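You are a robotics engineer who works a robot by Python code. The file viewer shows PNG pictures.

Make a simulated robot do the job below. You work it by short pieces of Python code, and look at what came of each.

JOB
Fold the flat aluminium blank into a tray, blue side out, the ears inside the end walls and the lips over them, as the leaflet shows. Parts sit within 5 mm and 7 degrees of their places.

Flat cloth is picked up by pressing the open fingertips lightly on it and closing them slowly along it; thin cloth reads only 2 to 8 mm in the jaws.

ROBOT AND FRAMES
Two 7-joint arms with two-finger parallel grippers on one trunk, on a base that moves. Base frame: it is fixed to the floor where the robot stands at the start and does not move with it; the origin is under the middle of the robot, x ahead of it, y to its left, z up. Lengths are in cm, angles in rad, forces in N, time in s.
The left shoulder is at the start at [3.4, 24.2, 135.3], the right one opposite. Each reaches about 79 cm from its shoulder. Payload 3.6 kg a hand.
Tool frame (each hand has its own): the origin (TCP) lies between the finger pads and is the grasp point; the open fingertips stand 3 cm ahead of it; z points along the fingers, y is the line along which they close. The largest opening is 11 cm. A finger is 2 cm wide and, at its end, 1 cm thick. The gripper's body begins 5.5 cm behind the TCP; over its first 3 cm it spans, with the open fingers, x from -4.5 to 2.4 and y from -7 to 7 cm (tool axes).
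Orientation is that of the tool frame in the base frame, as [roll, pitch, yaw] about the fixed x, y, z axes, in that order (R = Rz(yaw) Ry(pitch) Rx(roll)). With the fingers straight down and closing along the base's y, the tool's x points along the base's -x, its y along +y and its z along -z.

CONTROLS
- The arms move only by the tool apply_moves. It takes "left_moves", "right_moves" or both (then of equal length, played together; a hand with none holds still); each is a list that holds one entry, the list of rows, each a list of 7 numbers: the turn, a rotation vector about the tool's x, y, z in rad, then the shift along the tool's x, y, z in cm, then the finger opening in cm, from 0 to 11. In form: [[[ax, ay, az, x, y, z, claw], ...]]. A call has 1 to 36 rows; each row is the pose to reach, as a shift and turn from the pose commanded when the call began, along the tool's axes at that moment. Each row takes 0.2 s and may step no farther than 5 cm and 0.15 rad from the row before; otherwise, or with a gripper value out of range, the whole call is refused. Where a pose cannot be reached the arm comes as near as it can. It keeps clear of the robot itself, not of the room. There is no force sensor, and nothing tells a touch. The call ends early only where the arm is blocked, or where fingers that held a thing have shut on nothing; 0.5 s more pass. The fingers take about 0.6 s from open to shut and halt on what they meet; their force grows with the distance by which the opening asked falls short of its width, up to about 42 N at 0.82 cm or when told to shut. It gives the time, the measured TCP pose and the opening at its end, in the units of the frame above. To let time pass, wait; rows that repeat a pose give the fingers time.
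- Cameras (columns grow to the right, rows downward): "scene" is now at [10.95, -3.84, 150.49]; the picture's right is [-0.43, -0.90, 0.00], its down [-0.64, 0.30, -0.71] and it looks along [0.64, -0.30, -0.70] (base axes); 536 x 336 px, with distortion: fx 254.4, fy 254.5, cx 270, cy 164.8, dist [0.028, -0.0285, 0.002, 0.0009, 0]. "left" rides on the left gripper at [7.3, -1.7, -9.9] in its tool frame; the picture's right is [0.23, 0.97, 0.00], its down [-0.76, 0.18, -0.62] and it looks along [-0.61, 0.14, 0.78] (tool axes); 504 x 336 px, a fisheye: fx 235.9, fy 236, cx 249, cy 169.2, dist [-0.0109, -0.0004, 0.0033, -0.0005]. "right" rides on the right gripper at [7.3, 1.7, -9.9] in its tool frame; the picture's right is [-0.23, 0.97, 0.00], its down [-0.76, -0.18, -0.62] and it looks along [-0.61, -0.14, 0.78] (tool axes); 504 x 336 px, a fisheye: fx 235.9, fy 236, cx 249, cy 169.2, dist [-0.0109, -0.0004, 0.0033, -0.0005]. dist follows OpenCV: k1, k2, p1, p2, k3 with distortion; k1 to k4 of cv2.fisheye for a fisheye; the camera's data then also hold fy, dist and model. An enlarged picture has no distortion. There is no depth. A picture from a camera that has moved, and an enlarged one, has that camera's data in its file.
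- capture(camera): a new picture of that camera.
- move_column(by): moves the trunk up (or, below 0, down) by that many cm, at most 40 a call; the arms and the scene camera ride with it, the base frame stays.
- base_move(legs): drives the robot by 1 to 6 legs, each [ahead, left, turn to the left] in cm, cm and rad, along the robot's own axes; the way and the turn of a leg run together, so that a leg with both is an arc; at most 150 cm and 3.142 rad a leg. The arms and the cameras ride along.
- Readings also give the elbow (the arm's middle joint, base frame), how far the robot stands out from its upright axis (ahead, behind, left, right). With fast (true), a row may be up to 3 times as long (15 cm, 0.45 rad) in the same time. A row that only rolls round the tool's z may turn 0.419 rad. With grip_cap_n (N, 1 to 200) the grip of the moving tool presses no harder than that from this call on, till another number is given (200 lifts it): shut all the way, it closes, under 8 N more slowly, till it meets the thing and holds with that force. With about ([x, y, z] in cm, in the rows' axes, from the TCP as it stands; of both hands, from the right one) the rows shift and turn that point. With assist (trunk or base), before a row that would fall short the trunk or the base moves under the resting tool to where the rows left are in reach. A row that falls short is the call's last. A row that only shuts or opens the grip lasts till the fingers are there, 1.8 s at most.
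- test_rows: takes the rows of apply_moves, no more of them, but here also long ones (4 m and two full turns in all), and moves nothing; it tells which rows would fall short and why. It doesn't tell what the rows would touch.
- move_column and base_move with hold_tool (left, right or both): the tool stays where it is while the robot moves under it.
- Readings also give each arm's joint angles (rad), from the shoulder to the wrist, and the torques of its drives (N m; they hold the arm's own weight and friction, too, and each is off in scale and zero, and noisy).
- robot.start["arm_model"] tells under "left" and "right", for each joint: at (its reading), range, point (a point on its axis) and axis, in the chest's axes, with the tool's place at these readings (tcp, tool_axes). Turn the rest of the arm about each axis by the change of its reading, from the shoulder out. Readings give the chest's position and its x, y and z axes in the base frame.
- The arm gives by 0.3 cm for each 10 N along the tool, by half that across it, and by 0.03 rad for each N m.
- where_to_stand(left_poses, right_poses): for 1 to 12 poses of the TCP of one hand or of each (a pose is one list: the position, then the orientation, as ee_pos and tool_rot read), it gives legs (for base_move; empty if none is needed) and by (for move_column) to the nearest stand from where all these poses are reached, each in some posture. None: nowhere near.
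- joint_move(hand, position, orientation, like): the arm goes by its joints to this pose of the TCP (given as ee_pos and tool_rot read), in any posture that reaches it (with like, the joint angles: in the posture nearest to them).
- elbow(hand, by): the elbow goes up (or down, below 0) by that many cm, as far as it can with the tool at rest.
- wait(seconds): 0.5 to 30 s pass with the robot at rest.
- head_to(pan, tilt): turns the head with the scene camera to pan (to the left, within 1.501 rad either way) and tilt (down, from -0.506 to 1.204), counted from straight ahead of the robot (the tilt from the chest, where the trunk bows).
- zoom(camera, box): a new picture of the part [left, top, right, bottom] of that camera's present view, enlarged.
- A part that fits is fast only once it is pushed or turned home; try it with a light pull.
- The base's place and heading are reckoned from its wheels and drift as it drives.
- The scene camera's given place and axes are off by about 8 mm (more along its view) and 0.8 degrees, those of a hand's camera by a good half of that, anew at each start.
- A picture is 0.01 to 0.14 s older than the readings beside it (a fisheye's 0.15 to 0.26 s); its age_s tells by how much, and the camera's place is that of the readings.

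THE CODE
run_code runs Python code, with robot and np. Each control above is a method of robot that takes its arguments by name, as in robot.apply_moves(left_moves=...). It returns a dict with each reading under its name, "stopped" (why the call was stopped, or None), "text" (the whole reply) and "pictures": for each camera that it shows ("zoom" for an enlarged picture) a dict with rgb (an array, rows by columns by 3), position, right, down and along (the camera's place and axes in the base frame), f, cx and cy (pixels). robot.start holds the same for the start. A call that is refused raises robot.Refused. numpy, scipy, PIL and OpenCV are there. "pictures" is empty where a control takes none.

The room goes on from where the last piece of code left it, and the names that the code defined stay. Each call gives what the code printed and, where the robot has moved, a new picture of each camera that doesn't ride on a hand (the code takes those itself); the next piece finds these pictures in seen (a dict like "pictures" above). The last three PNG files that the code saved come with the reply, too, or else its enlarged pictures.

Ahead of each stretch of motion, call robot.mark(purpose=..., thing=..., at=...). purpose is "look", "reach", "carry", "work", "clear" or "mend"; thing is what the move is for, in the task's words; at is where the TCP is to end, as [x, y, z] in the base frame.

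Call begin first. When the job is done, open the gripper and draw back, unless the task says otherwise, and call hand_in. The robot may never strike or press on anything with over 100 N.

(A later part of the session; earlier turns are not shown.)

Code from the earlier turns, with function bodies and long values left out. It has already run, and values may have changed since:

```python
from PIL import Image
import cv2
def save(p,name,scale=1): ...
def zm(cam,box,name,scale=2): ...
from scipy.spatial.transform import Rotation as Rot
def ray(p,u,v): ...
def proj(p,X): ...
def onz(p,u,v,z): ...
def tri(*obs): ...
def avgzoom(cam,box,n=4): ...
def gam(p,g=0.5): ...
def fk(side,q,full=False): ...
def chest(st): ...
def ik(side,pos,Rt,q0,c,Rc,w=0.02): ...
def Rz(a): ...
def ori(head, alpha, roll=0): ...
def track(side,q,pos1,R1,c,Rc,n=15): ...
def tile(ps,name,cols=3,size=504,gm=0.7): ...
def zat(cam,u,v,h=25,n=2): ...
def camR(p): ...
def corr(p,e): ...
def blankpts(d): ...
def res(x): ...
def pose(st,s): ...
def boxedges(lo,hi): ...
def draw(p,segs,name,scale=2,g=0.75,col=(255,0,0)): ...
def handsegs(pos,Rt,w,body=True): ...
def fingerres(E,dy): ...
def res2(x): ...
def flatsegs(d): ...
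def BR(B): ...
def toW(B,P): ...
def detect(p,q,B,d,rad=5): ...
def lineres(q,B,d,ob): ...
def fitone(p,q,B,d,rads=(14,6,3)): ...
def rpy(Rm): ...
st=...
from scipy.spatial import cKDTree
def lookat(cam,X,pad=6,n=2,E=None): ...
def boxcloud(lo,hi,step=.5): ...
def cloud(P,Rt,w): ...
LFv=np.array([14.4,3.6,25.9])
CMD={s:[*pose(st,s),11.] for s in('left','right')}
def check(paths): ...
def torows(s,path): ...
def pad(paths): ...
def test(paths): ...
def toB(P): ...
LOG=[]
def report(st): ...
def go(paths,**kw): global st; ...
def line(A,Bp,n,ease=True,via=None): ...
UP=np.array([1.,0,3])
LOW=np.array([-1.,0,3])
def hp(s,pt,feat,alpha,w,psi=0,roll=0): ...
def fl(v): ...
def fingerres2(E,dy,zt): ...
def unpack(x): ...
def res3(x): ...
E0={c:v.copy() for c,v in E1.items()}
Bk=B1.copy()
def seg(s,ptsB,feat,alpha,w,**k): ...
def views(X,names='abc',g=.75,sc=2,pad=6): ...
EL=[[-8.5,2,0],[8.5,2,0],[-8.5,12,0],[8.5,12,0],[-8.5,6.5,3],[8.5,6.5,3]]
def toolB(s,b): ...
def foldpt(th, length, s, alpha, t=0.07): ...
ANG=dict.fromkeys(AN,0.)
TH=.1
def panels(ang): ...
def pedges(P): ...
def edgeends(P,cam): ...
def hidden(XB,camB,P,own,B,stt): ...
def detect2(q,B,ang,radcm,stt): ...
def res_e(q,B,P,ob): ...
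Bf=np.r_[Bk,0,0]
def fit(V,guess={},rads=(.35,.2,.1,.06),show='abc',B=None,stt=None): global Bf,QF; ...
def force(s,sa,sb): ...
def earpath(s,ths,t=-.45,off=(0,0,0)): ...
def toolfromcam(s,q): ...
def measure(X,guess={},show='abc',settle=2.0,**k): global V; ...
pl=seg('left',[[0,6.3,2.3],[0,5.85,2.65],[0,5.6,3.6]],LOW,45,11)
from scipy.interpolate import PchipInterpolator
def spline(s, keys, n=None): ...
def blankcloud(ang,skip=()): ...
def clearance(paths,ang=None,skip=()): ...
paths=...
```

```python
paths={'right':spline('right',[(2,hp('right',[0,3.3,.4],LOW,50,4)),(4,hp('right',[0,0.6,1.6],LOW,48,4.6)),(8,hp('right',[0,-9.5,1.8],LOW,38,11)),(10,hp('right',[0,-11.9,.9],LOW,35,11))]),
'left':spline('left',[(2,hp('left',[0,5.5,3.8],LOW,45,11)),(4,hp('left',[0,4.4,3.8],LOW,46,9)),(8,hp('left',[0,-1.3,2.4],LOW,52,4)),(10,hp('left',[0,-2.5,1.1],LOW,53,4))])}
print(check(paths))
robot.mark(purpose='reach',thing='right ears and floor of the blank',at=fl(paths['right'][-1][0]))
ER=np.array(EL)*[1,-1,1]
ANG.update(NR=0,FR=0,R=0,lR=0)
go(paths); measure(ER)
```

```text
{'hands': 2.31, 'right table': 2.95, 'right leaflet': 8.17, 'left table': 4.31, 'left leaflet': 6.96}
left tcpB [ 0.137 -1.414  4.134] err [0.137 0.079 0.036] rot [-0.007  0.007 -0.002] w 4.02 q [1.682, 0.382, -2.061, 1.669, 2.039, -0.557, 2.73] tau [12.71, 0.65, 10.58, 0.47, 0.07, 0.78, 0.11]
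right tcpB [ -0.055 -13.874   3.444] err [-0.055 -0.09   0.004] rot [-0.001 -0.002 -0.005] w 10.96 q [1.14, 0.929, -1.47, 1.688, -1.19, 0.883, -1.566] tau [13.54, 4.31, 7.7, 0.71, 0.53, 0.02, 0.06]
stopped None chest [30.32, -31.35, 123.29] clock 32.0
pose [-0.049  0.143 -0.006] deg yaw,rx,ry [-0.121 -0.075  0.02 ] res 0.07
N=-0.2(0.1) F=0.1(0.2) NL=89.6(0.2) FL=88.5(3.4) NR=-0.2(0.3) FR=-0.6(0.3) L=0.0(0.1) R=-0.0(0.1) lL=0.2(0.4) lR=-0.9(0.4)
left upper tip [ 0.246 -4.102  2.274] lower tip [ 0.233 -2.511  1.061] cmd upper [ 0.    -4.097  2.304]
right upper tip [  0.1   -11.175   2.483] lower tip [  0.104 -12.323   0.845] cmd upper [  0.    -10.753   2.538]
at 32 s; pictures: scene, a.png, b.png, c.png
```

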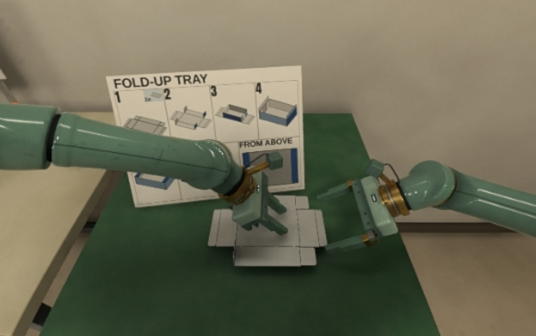

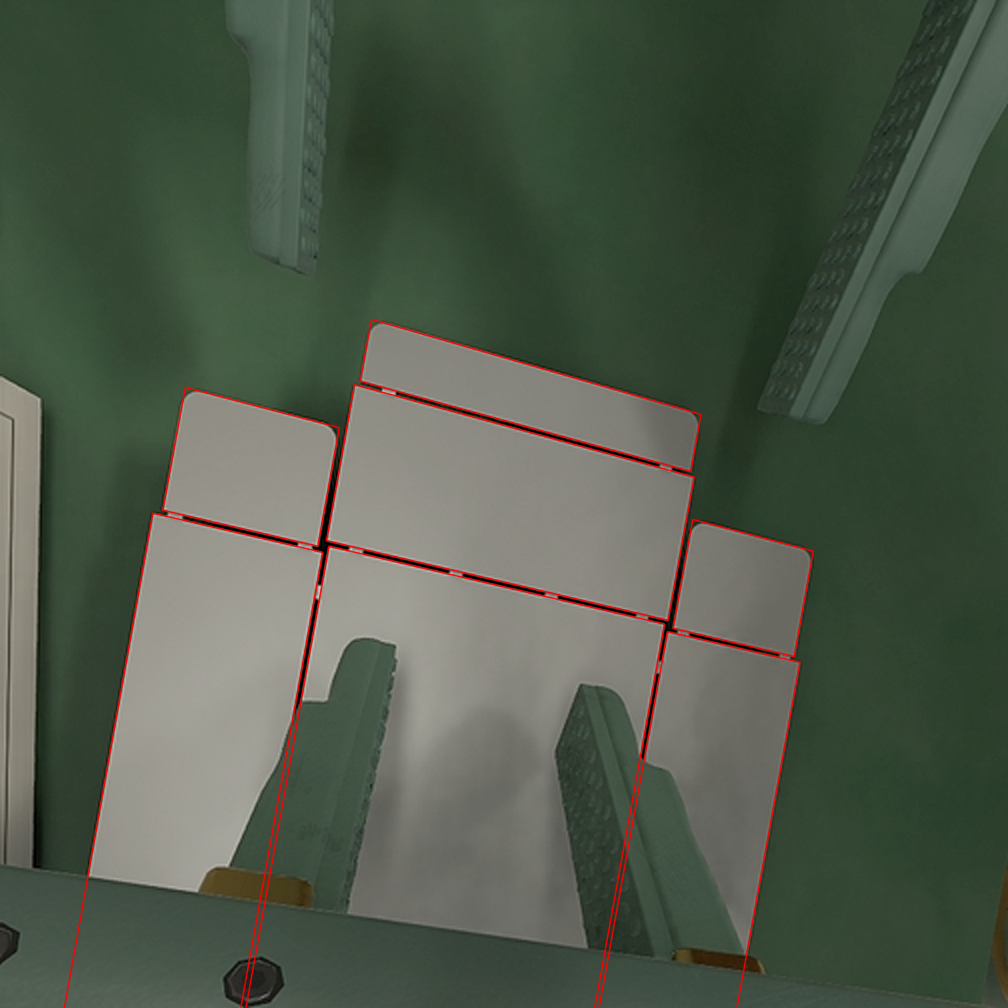

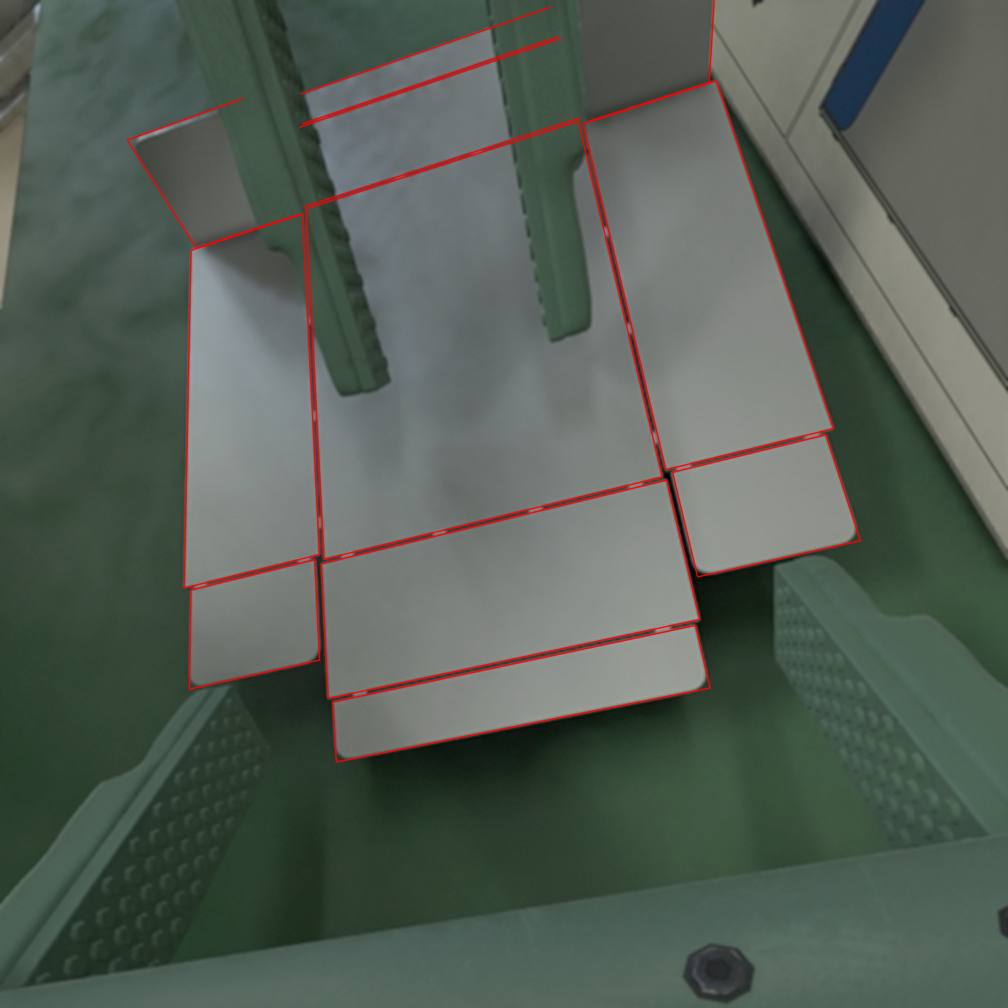

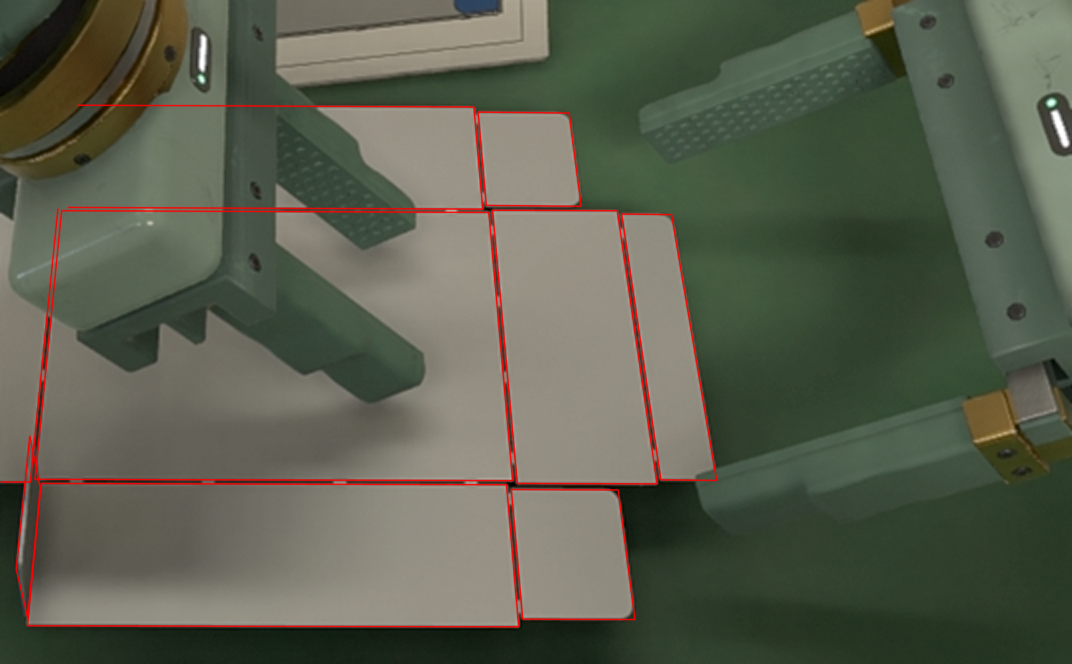

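```python
OFF={'left':np.array([.22,0,-.02]),'right':np.array([.1,-.38,-.03])}
def hp(s,pt,feat,alpha,w,psi=0,roll=0):
    Rt=Rz(Bk[3])@ori((90 if s=='right' else -90)+psi,alpha,roll); return [toW(Bk[:4],np.array(pt)-OFF[s])-Rt@feat,Rt,w]
FREE=LOG[-1][0]
paths={'left':seg('left',[[0,-2.7,.6],[0,-2.8,.2],[0,-2.82,-.15],[0,-2.84,-.5],[0,-2.86,-.8],[0,-2.88,-1.05]],LOW,53,4),
'right':seg('right',[[0,-10.9,1.6],[0,-10.6,.6],[0,-10.25,-.15],[0,-9.8,-.6],[0,-9.3,-.82],[0,-8.85,-.85]],UP,35,11)}
print(check(paths))
robot.mark(purpose='reach',thing='right ears, with the floor held down',at=fl(paths['right'][-1][0]))
go(paths); print(force('left',FREE,st)); FREER=LOG[-1][0]
if not st['stopped']:
    paths={'right':earpath('right',[0,6,15,24,33,42,51,60,69,77,83,86,86,86],t=[-.05,-.3,-.4]+[-.45]*11)}
    robot.mark(purpose='work',thing='right ears',at=fl(paths['right'][-1][0]))
    go(paths); measure(ER,{'NR':85,'FR':85}); print(force('right',FREER,st),force('left',FREE,st))
```

```text
{'hands': 4.75, 'left table': 2.18, 'left leaflet': 6.76, 'right table': 0.75, 'right leaflet': 7.13}
left tcpB [-0.002 -1.872  3.044] err [0.218 0.001 1.076] rot [-0.011  0.002 -0.003] w 3.98 q [1.656, 0.367, -2.068, 1.651, 2.009, -0.529, 2.73] tau [5.4, -0.72, -0.12, -0.07, -0.41, -1.58, 0.15]
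right tcpB [ -0.001 -11.487   0.044] err [ 0.099  0.015 -0.038] rot [-0.001 -0.003 -0.005] w 10.96 q [1.082, 0.84, -1.48, 1.616, -1.204, 0.824, -1.574] tau [13.79, 4.03, 7.81, 1.0, 0.62, 0.17, 0.03]
stopped None chest [30.05, -31.17, 123.46] clock 34.2
[ -0.625  -0.677 -23.293]
left tcpB [ 0.019 -1.864  3.054] err [0.239 0.009 1.086] rot [-0.007  0.     0.   ] w 3.98 q [1.66, 0.365, -2.075, 1.653, 2.002, -0.524, 2.738] tau [5.23, -3.56, 1.75, 0.41, -0.25, -0.85, 0.08]
right tcpB [-0.09  -9.395  3.174] err [ 0.01  -0.565  0.008] rot [-0.009 -0.003 -0.011] w 10.96 q [1.18, 0.827, -1.532, 1.698, -1.25, 0.777, -1.405] tau [13.96, -2.6, 9.64, 3.9, 1.5, -0.29, 0.01]
stopped None chest [30.0, -31.41, 123.53] clock 37.1
pose [-0.025  0.207 -0.024] deg yaw,rx,ry [0.083 0.078 0.064] res 0.05
N=-0.1(0.2) F=0.3(0.2) NL=89.3(0.2) FL=98.0(6.6) NR=91.2(0.1) FR=88.7(0.1) L=0.1(0.2) R=0.0(0.2) lL=0.8(3.5) lR=-0.2(0.5)
left upper tip [-0.047 -4.489  1.226] lower tip [-0.047 -2.902  0.008] cmd upper [-0.22  -4.477  0.174]
right upper tip [-0.036 -6.577  2.207] lower tip [-0.039 -7.739  0.579] cmd upper [-0.1   -5.799  2.264]
[ 1.464 12.989  0.26 ] [ -0.051  -6.837 -24.327]
at 37 s; pictures: scene, a.png, b.png, c.png
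```

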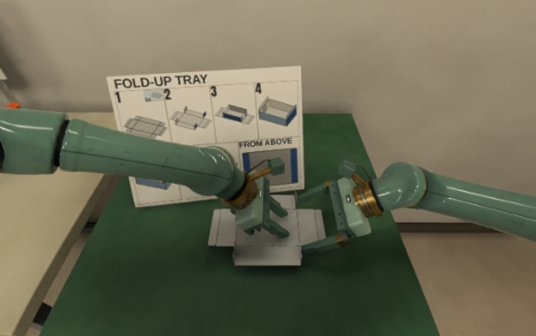

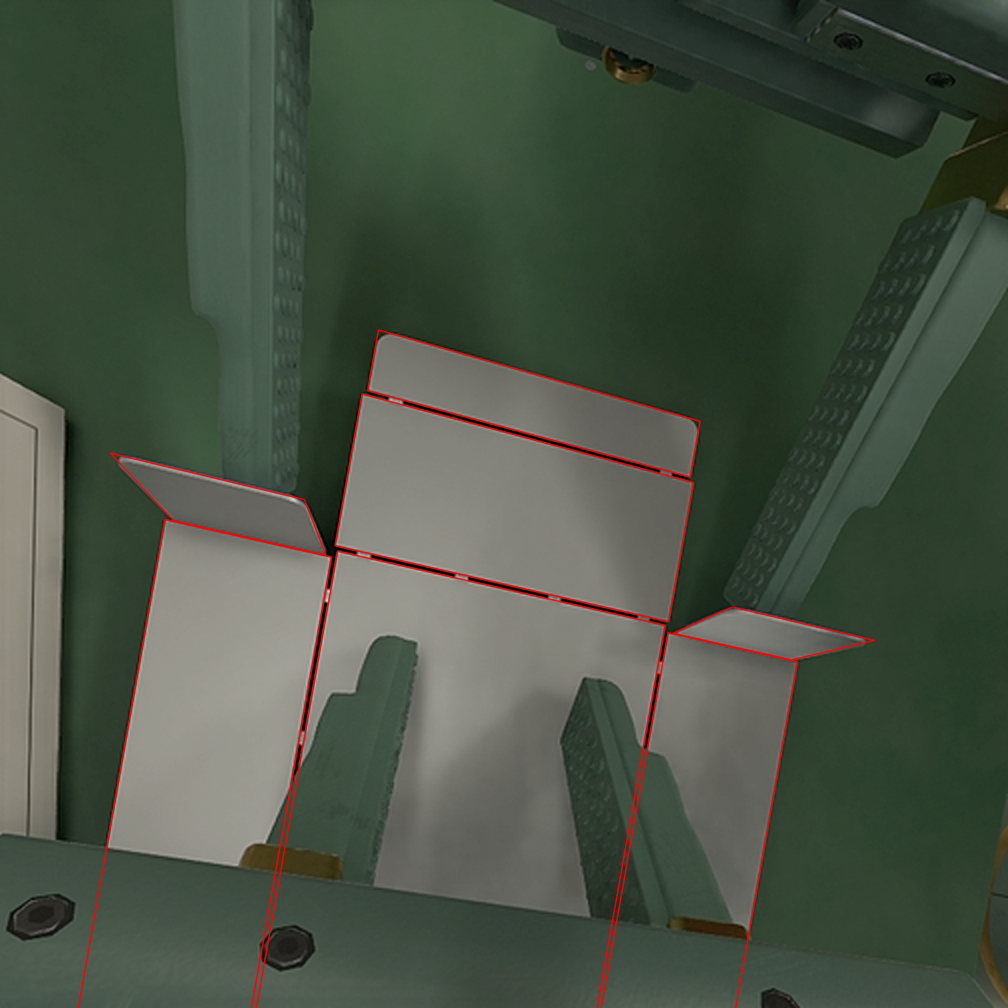

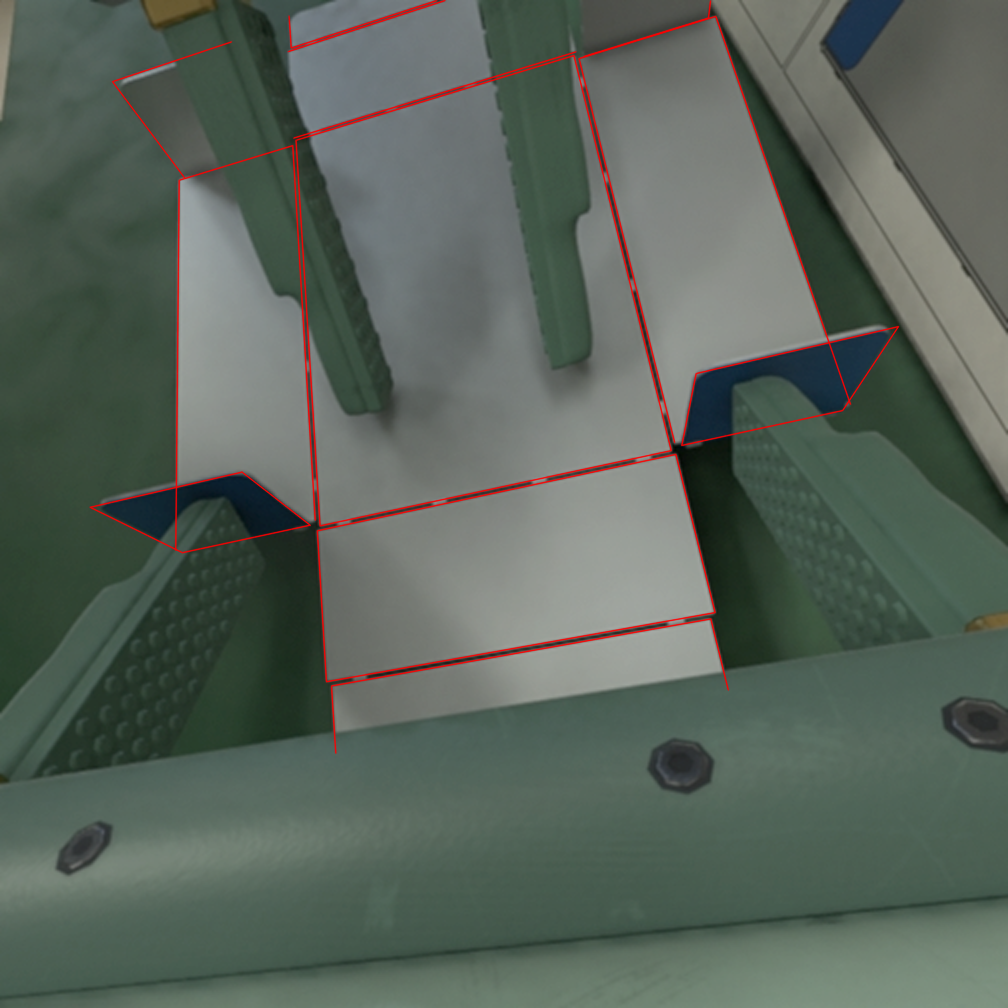

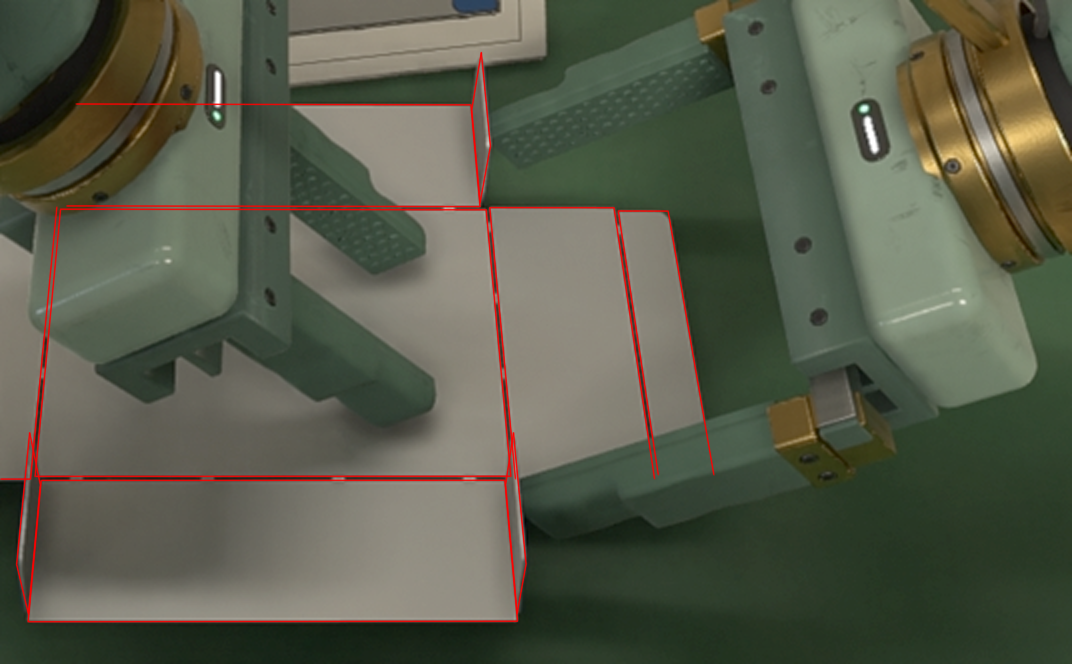

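```python
ANG['FL']=90.5
Vf={c:corr(avgzoom(c,b,3),E0[c]) for c,b in (('left',[100,0,400,170]),('scene',[270,170,400,300]),('right',[100,30,420,220]))}
def ortho(p,z,xr,yr,res=.05):
    xs=np.arange(xr[1],xr[0],-res); ys=np.arange(yr[1],yr[0],-res); G=np.stack(np.meshgrid(xs,ys,indexing='ij'),-1)
    X=toW(Bk,np.c_[G.reshape(-1,2),np.full(G.size//2,z)]); uv=proj(p,X).reshape(G.shape).astype(np.float32)
    return cv2.remap(gam(p,.6)['rgb'],uv[...,0],uv[...,1],cv2.INTER_LINEAR)
Image.fromarray(np.hstack([ortho(Vf[c],-3.2,(-14,18),(-20,0)) for c in Vf])).save('a.png')
cr=toW(Bk,[[14,-9.5,-3]])
ps=[corr(lookat(c,cr,pad=18,n=3),E0[c]) for c in ('left','right','scene')]; tile(ps,'b.png')
```

```text
at 37 s; pictures: a.png, b.png
```

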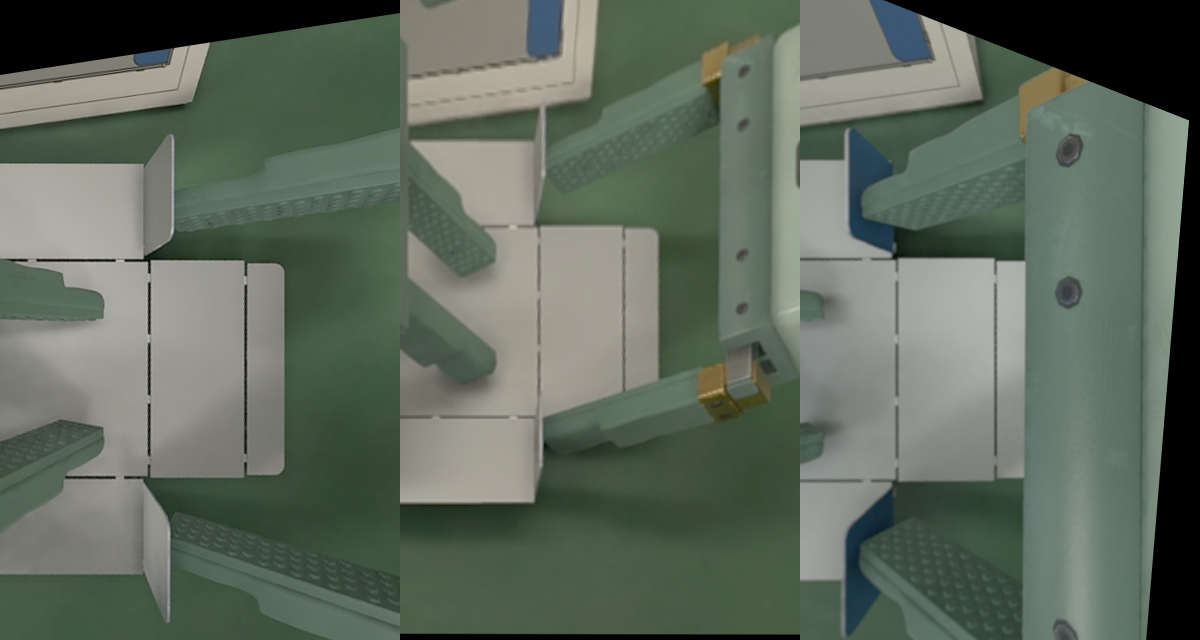

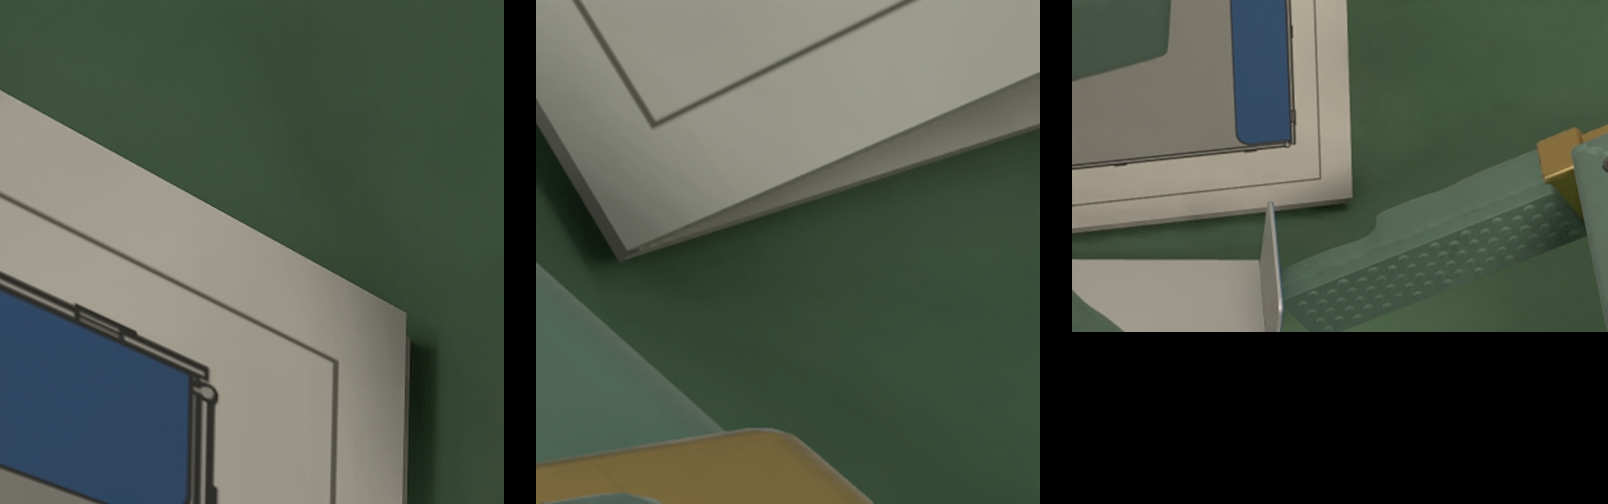

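```python
for o in ([(406,313),(626-536,251),(1352-1072,198)],[(410,340),(621-536,263),(1347-1072,205)]):
    X,e=tri(*[(p_,*uv) for p_,uv in zip(ps,o)]); print(X,toB(X),e)
TIPC=np.vstack([boxcloud([-1,-1.05,0],[1,1.05,3.05],.05),boxcloud([-1,-1.55,-3],[1,1.55,.2],.1)])
def wallpose(k,th,give,r=3.0,ytip=-5.3,alpha=33,psi=14,nrm=False):
    sx=-1 if k=='N' else 1; Rb=ori(90+sx*psi,alpha); a=dict(ANG); a[k]=th; o,u,v,n,ur,vr=panels(a)[k]
    feat=np.array([1,-sx*1.05,3.05]); C=(TIPC-feat)@Rb.T; c0=o+r*u+ytip*v; X=C+c0-o
    m=(X@u<ur[1])&(X@v>vr[0]-.1); j=np.argmax(np.where(m,X@n,-9)); c0=c0+n*(-TH/2-X[j]@n)
    if nrm: print(k,th,'contact u,v',(X[j]@u).round(2),(X[j]@v).round(2),'tool',TIPC[j],'corner',c0)
    return hp('right',c0+give*n,feat,alpha,0,psi=sx*psi)
for th in (0,15,30,45,60,75,90): wallpose('N',th,0,nrm=True)
for k in 'NF':
    pl=[wallpose(k,0,-.2)]+[wallpose(k,t,0) for t in (0,15,30,45,60,75,90)]; print(check({'right':pl}))
    for t,p_ in zip((0,15,30,45,60,75,90),pl[1:]):
        a=dict(ANG); a[k]=t; print(t,'others',cKDTree(blankcloud(a,(k,k+'R'))).query(cloud(*p_))[0].min().round(2),'holder',cKDTree(blankcloud(a,('base',))).query(cloud(*pose(st,'left'),4))[0].min().round(2),ik('right',p_[0],p_[1],np.array(st['right_joint angles']),*chest(st))[0])
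```

```text
[ 84.818 -35.253  86.507] [12.547 -9.318 -2.499] [0.0794646242497934, 0.07027795761007471, 0.07094723786039878]
[ 85.103 -35.189  85.895] [12.837 -9.285 -3.112] [0.06369492932812826, 0.0977676625662434, 0.0671489123449955]
N 0 contact u,v 3.97 -6.49 tool [1.  0.4 1.4] corner [-7.477 -5.3   -0.999]
N 15 contact u,v 3.55 -6.51 tool [1.   1.   1.55] corner [-7.569 -5.3    0.004]
N 30 contact u,v 3.65 -6.48 tool [1.   1.05 1.6 ] corner [-7.369 -5.3    0.942]
N 45 contact u,v 3.77 -6.48 tool [1.   1.05 1.6 ] corner [-6.882 -5.3    1.788]
N 60 contact u,v 3.83 -6.48 tool [1.   1.05 1.6 ] corner [-6.142 -5.3    2.453]
N 75 contact u,v 3.0 -5.3 tool [1.   1.05 3.05] corner [-5.302 -5.3    2.835]
N 90 contact u,v 3.0 -5.3 tool [1.   1.05 3.05] corner [-4.527 -5.3    2.95 ]
{'hands': 2.42, 'right table': 0.39, 'right leaflet': 17.29}
0 others 2.92 holder 1.51 [ 0.727  0.939 -1.315  2.065 -2.005  0.48  -0.619]
15 others 3.3 holder 1.51 [ 0.732  0.95  -1.3    2.095 -2.029  0.503 -0.589]
30 others 3.22 holder 1.5 [ 0.753  0.958 -1.298  2.114 -2.034  0.519 -0.568]
45 others 2.85 holder 1.29 [ 0.789  0.962 -1.308  2.12  -2.02   0.529 -0.558]
60 others 2.3 holder 1.3 [ 0.835  0.961 -1.329  2.113 -1.989  0.53  -0.559]
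75 others 1.82 holder 0.9 [ 0.882  0.956 -1.356  2.094 -1.947  0.524 -0.572]
90 others 1.5 holder 0.76 [ 0.922  0.949 -1.384  2.071 -1.903  0.513 -0.592]
{'hands': 2.52, 'right table': 0.39, 'right leaflet': 0.84}
0 others 2.89 holder 1.51 [ 1.223  0.348 -1.499  0.755 -1.157  1.446 -2.207]
15 others 3.13 holder 1.5 [ 1.238  0.366 -1.499  0.793 -1.157  1.439 -2.177]
30 others 3.06 holder 1.46 [ 1.249  0.394 -1.498  0.852 -1.156  1.42  -2.137]
45 others 2.68 holder 1.24 [ 1.257  0.43  -1.496  0.928 -1.155  1.391 -2.089]
60 others 2.14 holder 1.27 [ 1.259  0.469 -1.495  1.01  -1.154  1.356 -2.04 ]
75 others 1.71 holder 0.89 [ 1.257  0.504 -1.494  1.084 -1.154  1.322 -1.997]
90 others 1.45 holder 0.76 [ 1.252  0.531 -1.494  1.141 -1.154  1.293 -1.966]
at 37 s; pictures: none, as the robot has not moved
```

```python
ZT=85.9; LF0=np.array([74.4,5.3,86.5]); LFu=np.array([84.82,-35.25,86.5])-LF0
LEAF=np.array([LF0+a*LFu+b*LFv for a in np.linspace(0,1,80) for b in np.linspace(0,1,60)]); LT=cKDTree(LEAF)
OFF['right']=np.array([.05,-.3,-.03])
def wp(k,th,give): return wallpose(k,th,give,r=np.interp(th,[0,75],[2.6,3.0]),ytip=np.interp(th,[0,30,75],[-5.55,-5.3,-5.1]),alpha=30,psi=np.interp(th,[0,70],[5,14]) if k=='F' else 14)
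def shifted(p,d,w=None): return [p[0]+Rz(Bk[3])@np.array(d,float),p[1],p[2] if w is None else w]
w0=wp('N',0,-.1)
last=[CMD['right'][0]+Rz(Bk[3])@[0.025,.04,0],Rz(np.radians(.45))@CMD['right'][1],11]
pA=spline('right',[(1,last),(3,hp('right',[-.3,-7.6,2.6],UP,35,10.5)),(7,hp('right',[-7.6,-8.4,2.6],UP,32,0,psi=-10)),(10,shifted(w0,[-.3,-1.6,.35])),(12,w0)])
test({'right':pA}); clearance({'right':pA})
pB=[wp('N',t,g) for t,g in ((2,.1),(9,.25),(18,.3),(28,.3),(38,.3),(48,.3),(58,.3),(67,.3),(75,.3),(80,.3),(82,.3),(82,.3))]
test({'right':pA+pB})
```

```text
{'hands': 3.29, 'right table': 0.5, 'right leaflet': 6.52}
every row is in reach
right to blank [0.  0.1 1.  1.1 1.1 1.  1.7 1.5 1.  0.6 0.5 0.1]
{'hands': 2.34, 'right table': 0.5, 'right leaflet': 6.52}
every row is in reach
at 37 s; pictures: scene
```

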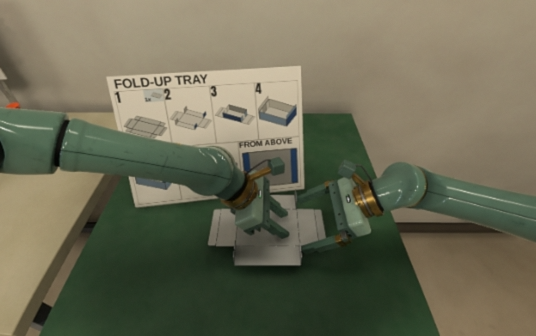

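```python
for i,w in zip(range(2,7),(9.5,6.5,3,0,0)): pA[i][2]=w
clearance({'right':pA})
robot.mark(purpose='reach',thing='near long wall',at=fl(pA[-1][0]))
EW=[[-8.5,-9,0],[8.5,-9,0],[-8.5,6.5,3],[8.5,6.5,3],[-8.5,-6.5,4],[8.5,-6.5,4]]
go({'right':pA}); FREER=LOG[-1][0]; measure(EW)
```

```text
right to blank [0.  0.1 1.  1.1 1.  1.4 1.7 1.5 1.  0.6 0.5 0.1]
left tcpB [ 0.026 -1.895  3.044] err [ 0.246 -0.022  1.076] rot [-0.011 -0.002  0.004] w 3.98 q [1.663, 0.365, -2.073, 1.655, 2.0, -0.52, 2.74] tau [5.05, -2.16, 0.96, 0.26, -0.32, -1.29, -0.03]
right tcpB [-8.842 -8.1   -0.286] err [ 0.064 -0.056 -0.05 ] rot [ 0.003 -0.006  0.001] w 0.0 q [1.038, 0.97, -1.709, 2.044, -1.765, 0.178, -0.607] tau [9.59, 5.19, 6.59, 2.24, 0.14, -0.42, 0.08]
stopped None chest [30.15, -31.32, 123.36] clock 39.9
pose [ 0.007  0.209 -0.008] deg yaw,rx,ry [ 0.196  0.076 -0.071] res 0.3
N=-0.0(0.2) F=0.0(0.1) NL=89.2(0.2) FL=90.7(1.0) NR=91.3(0.2) FR=91.8(0.1) L=0.3(0.2) R=-0.1(0.1) lL=-0.1(0.8) lR=-0.1(0.5)
left upper tip [-0.047 -4.484  1.219] lower tip [-0.049 -2.902 -0.004] cmd upper [-0.22  -4.477  0.174]
right upper tip [-8.187 -5.554 -0.88 ] lower tip [-8.423 -6.521 -2.615] cmd upper [-8.157 -5.038 -0.87 ]
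at 40 s; pictures: scene, a.png, b.png, c.png
```

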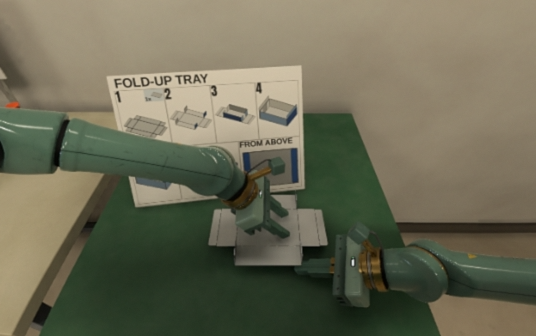

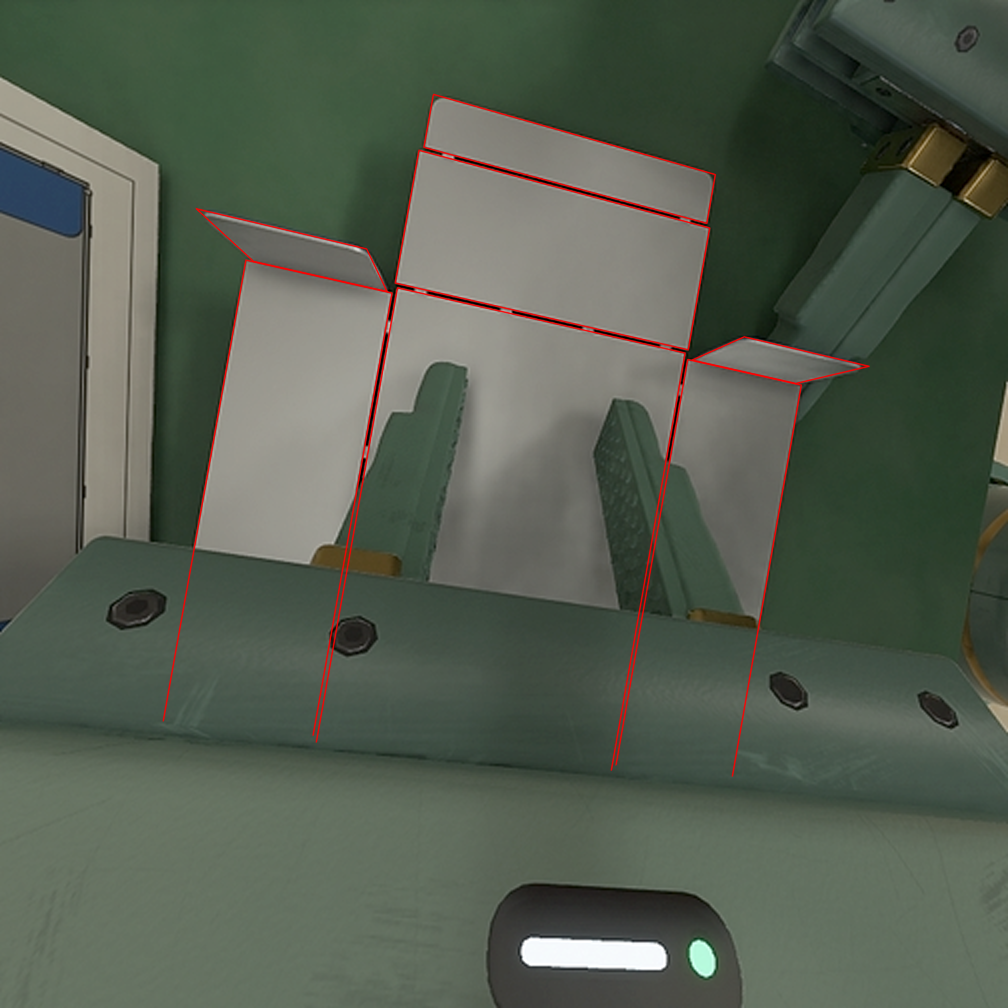

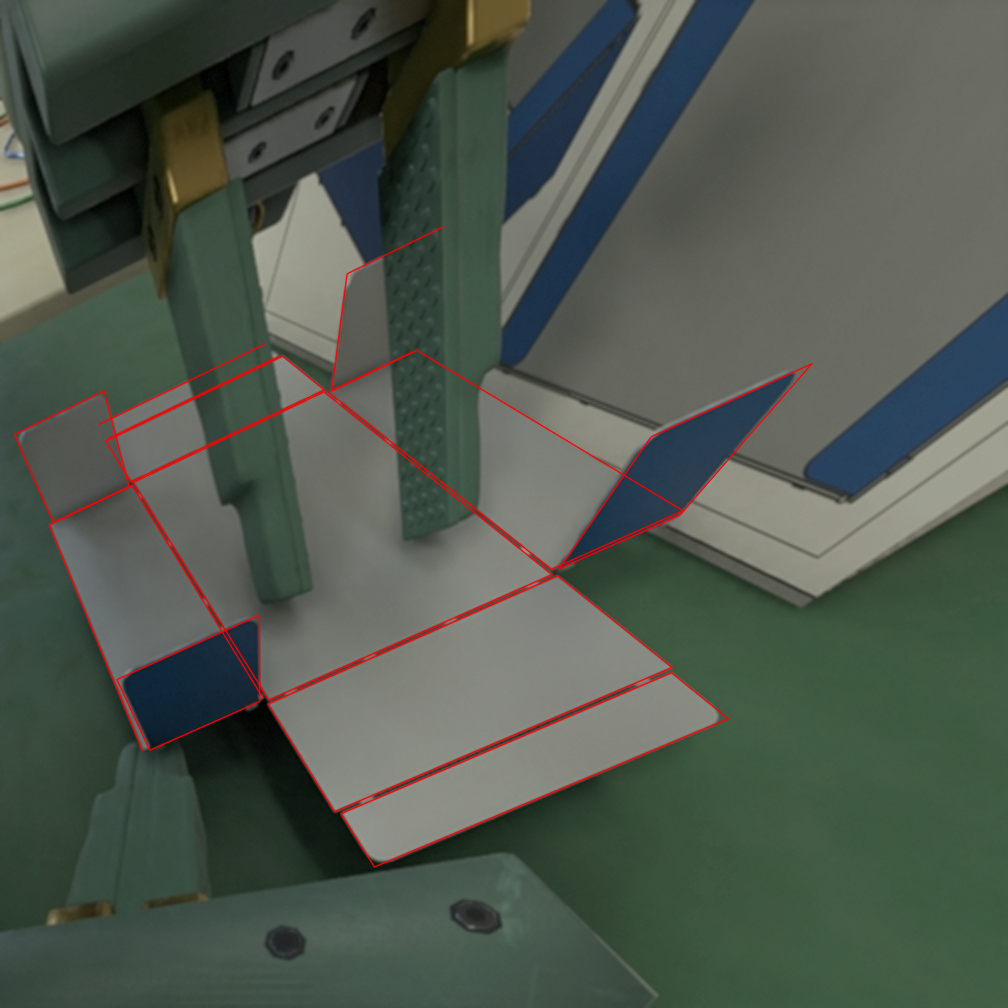

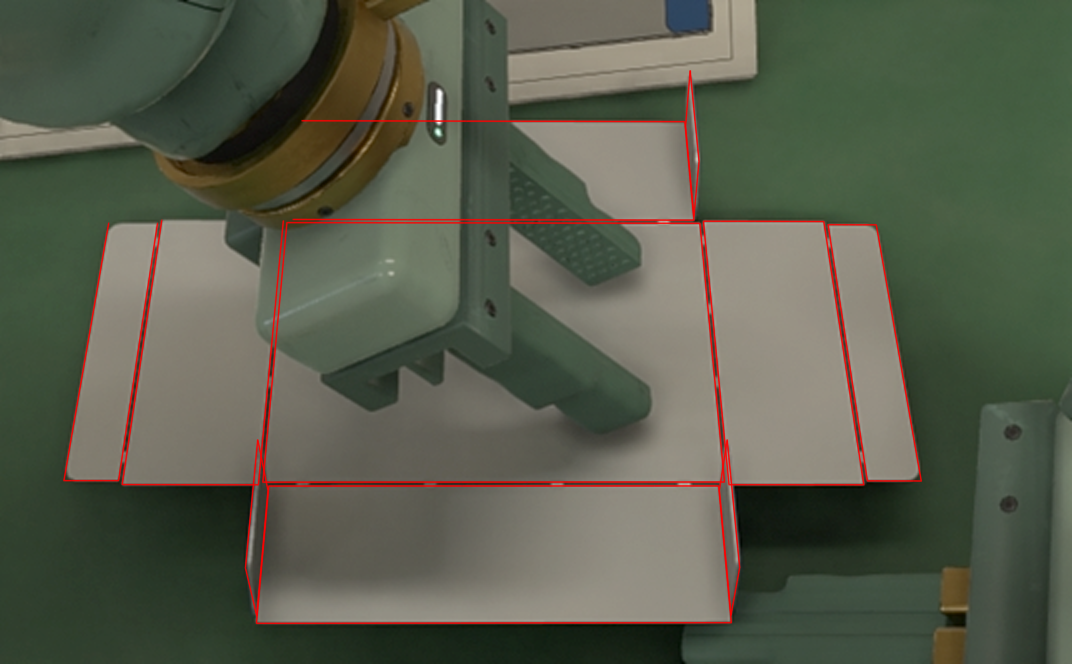

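```python
OFF['right']=np.array([0,-.48,-.03])
pB=[wp('N',t,g) for t,g in ((2,.1),(9,.25),(18,.3),(28,.3),(38,.3),(48,.3),(58,.3),(67,.3),(75,.3),(80,.3),(82,.3),(82,.3))]
robot.mark(purpose='work',thing='near long wall',at=fl(pB[-1][0]))
go({'right':pB}); measure(EW,{'N':80},rads=(.6,.35,.2,.1,.06)); print(force('right',FREER,st),force('left',FREE,st))
```

```text
left tcpB [ 0.038 -1.877  3.054] err [ 0.258 -0.003  1.086] rot [-0.009 -0.003  0.001] w 3.98 q [1.66, 0.367, -2.07, 1.651, 2.007, -0.529, 2.731] tau [5.01, -3.97, 0.98, 0.92, -0.21, -1.08, 0.17]
right tcpB [-6.766 -7.678  3.454] err [-0.34  -0.264 -0.191] rot [-0.007  0.007  0.001] w 0.0 q [1.121, 0.969, -1.662, 2.073, -1.763, 0.288, -0.562] tau [15.65, 1.4, 12.06, 2.09, 0.15, -2.39, 0.0]
stopped None chest [30.05, -31.33, 123.33] clock 42.4
pose [0.008 0.156 0.091] deg yaw,rx,ry [-0.499  0.278  0.262] res 0.39
N=71.9(0.1) F=-0.3(0.2) NL=90.6(0.8) FL=86.0(4.8) NR=92.7(0.2) FR=92.3(0.2) L=-0.5(0.3) R=0.2(0.2) lL=0.7(0.9) lR=0.0(0.5)
left upper tip [-0.035 -4.498  1.188] lower tip [-0.046 -2.923 -0.044] cmd upper [-0.22  -4.477  0.174]
right upper tip [-6.089 -5.026  2.672] lower tip [-6.335 -6.016  0.951] cmd upper [-5.677 -4.408  3.011]
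[8.99  8.591 4.497] [ -1.239  -6.298 -24.897]
at 42 s; pictures: scene, a.png, b.png, c.png
```

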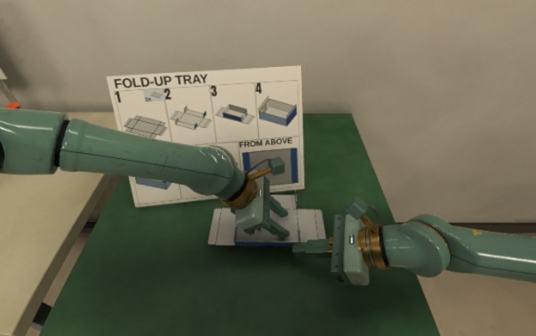

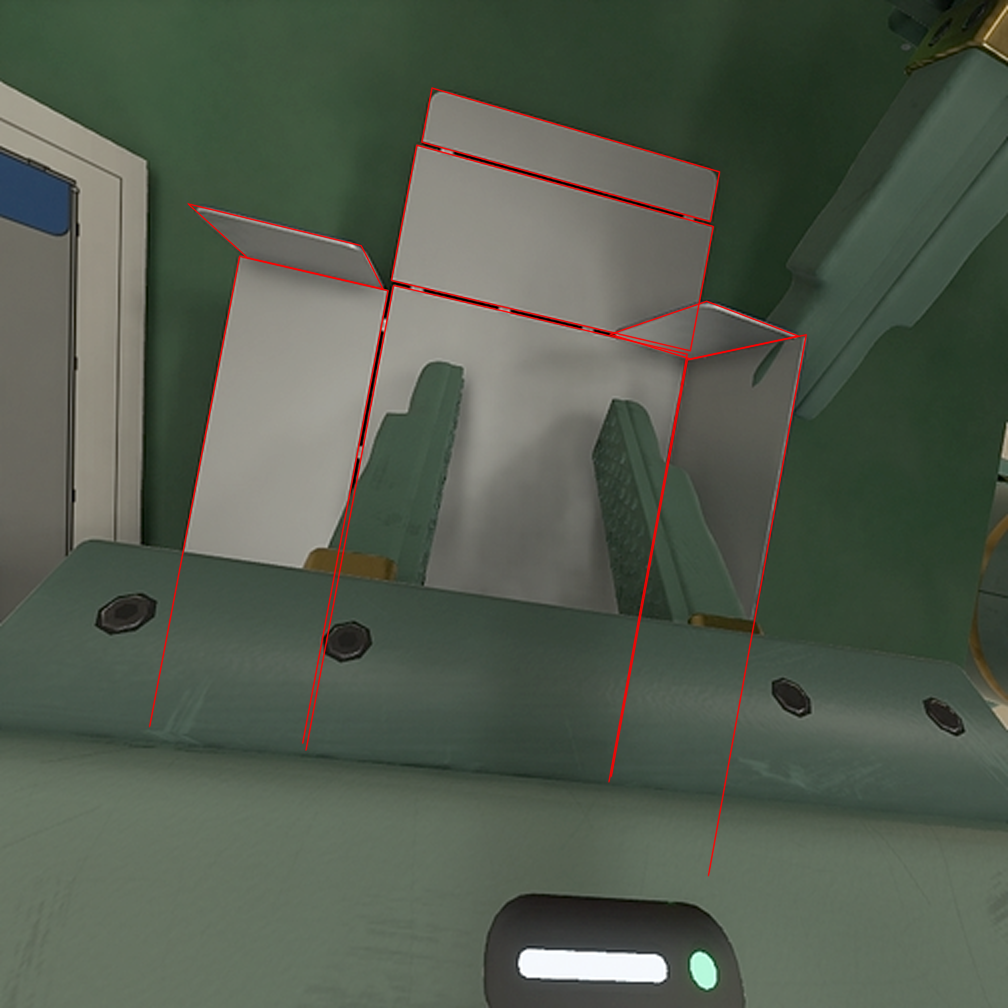

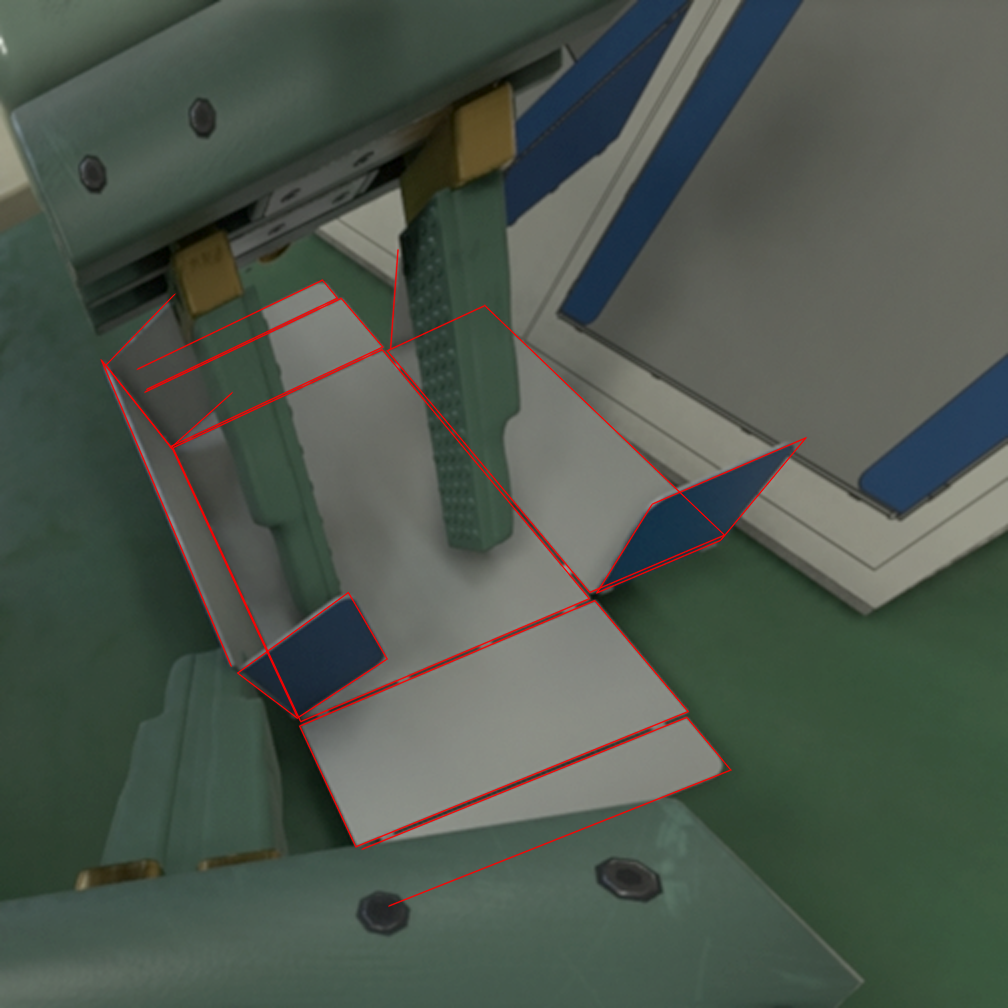

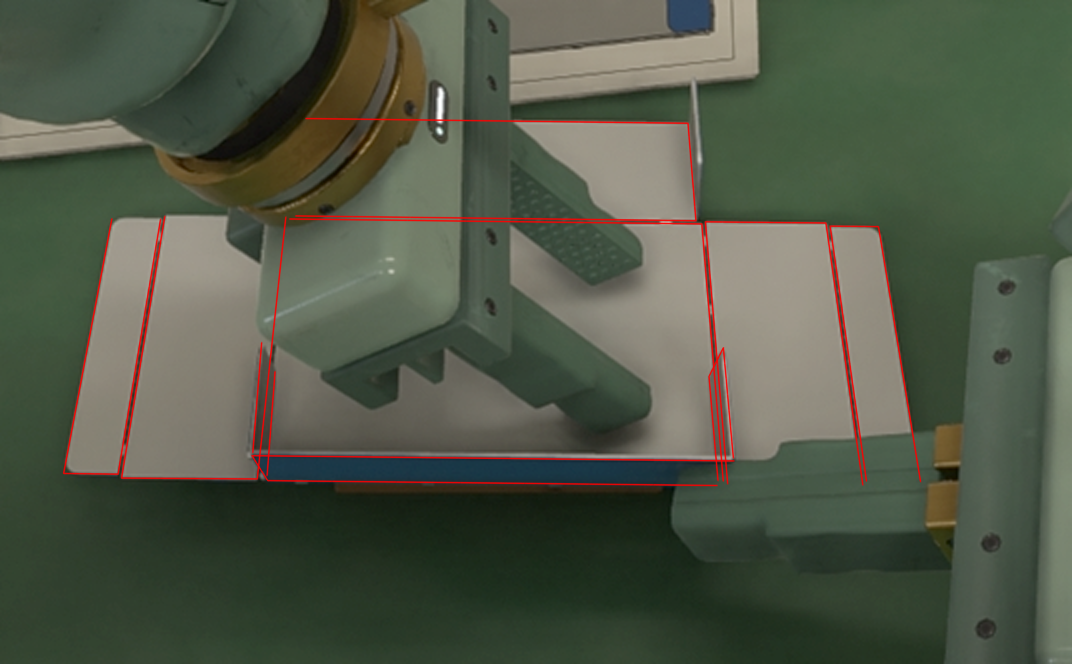

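```python
ANG['FL']=90.5
c0=CMD['right']; pl=[shifted(c0,d) for d in ([.35,-.04,.05],[.65,-.08,.06],[.78,-.1,.05],[.78,-.1,.05])]
robot.mark(purpose='work',thing='near long wall',at=fl(pl[-1][0]))
go({'right':pl}); measure(EW,{'N':86},rads=(.5,.3,.15,.08,.06)); print(force('right',FREER,st),force('left',FREE,st))
```

```text
left tcpB [-0.026 -1.819  3.154] err [0.194 0.054 1.186] rot [-0.009 -0.003  0.002] w 3.98 q [1.66, 0.365, -2.072, 1.649, 2.005, -0.527, 2.733] tau [4.91, -4.19, 1.2, 1.74, -0.1, -1.17, 0.12]
right tcpB [-6.334 -7.684  3.494] err [-0.688 -0.169 -0.201] rot [-0.005  0.006  0.004] w 0.0 q [1.133, 0.96, -1.66, 2.051, -1.686, 0.295, -0.634] tau [15.39, 1.75, 11.87, 1.09, 0.16, -2.36, 0.0]
stopped None chest [30.03, -31.35, 123.33] clock 43.3
pose [0.15  0.192 0.096] deg yaw,rx,ry [-0.499  0.014 -0.151] res 0.39
N=84.0(0.2) F=-0.4(0.2) NL=84.2(2.9) FL=90.5(8.0) NR=92.8(0.2) FR=92.3(0.2) L=0.1(0.3) R=0.0(0.2) lL=0.4(0.8) lR=0.1(0.5)
left upper tip [-0.012 -4.504  1.16 ] lower tip [-0.024 -2.93  -0.074] cmd upper [-0.22  -4.477  0.174]
right upper tip [-5.5   -5.035  2.827] lower tip [-5.748 -6.02   1.104] cmd upper [-4.897 -4.508  3.061]
[10.114  8.493  3.083] [ -2.867  -5.622 -23.634]
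at 43 s; pictures: scene, a.png, b.png, c.png
```

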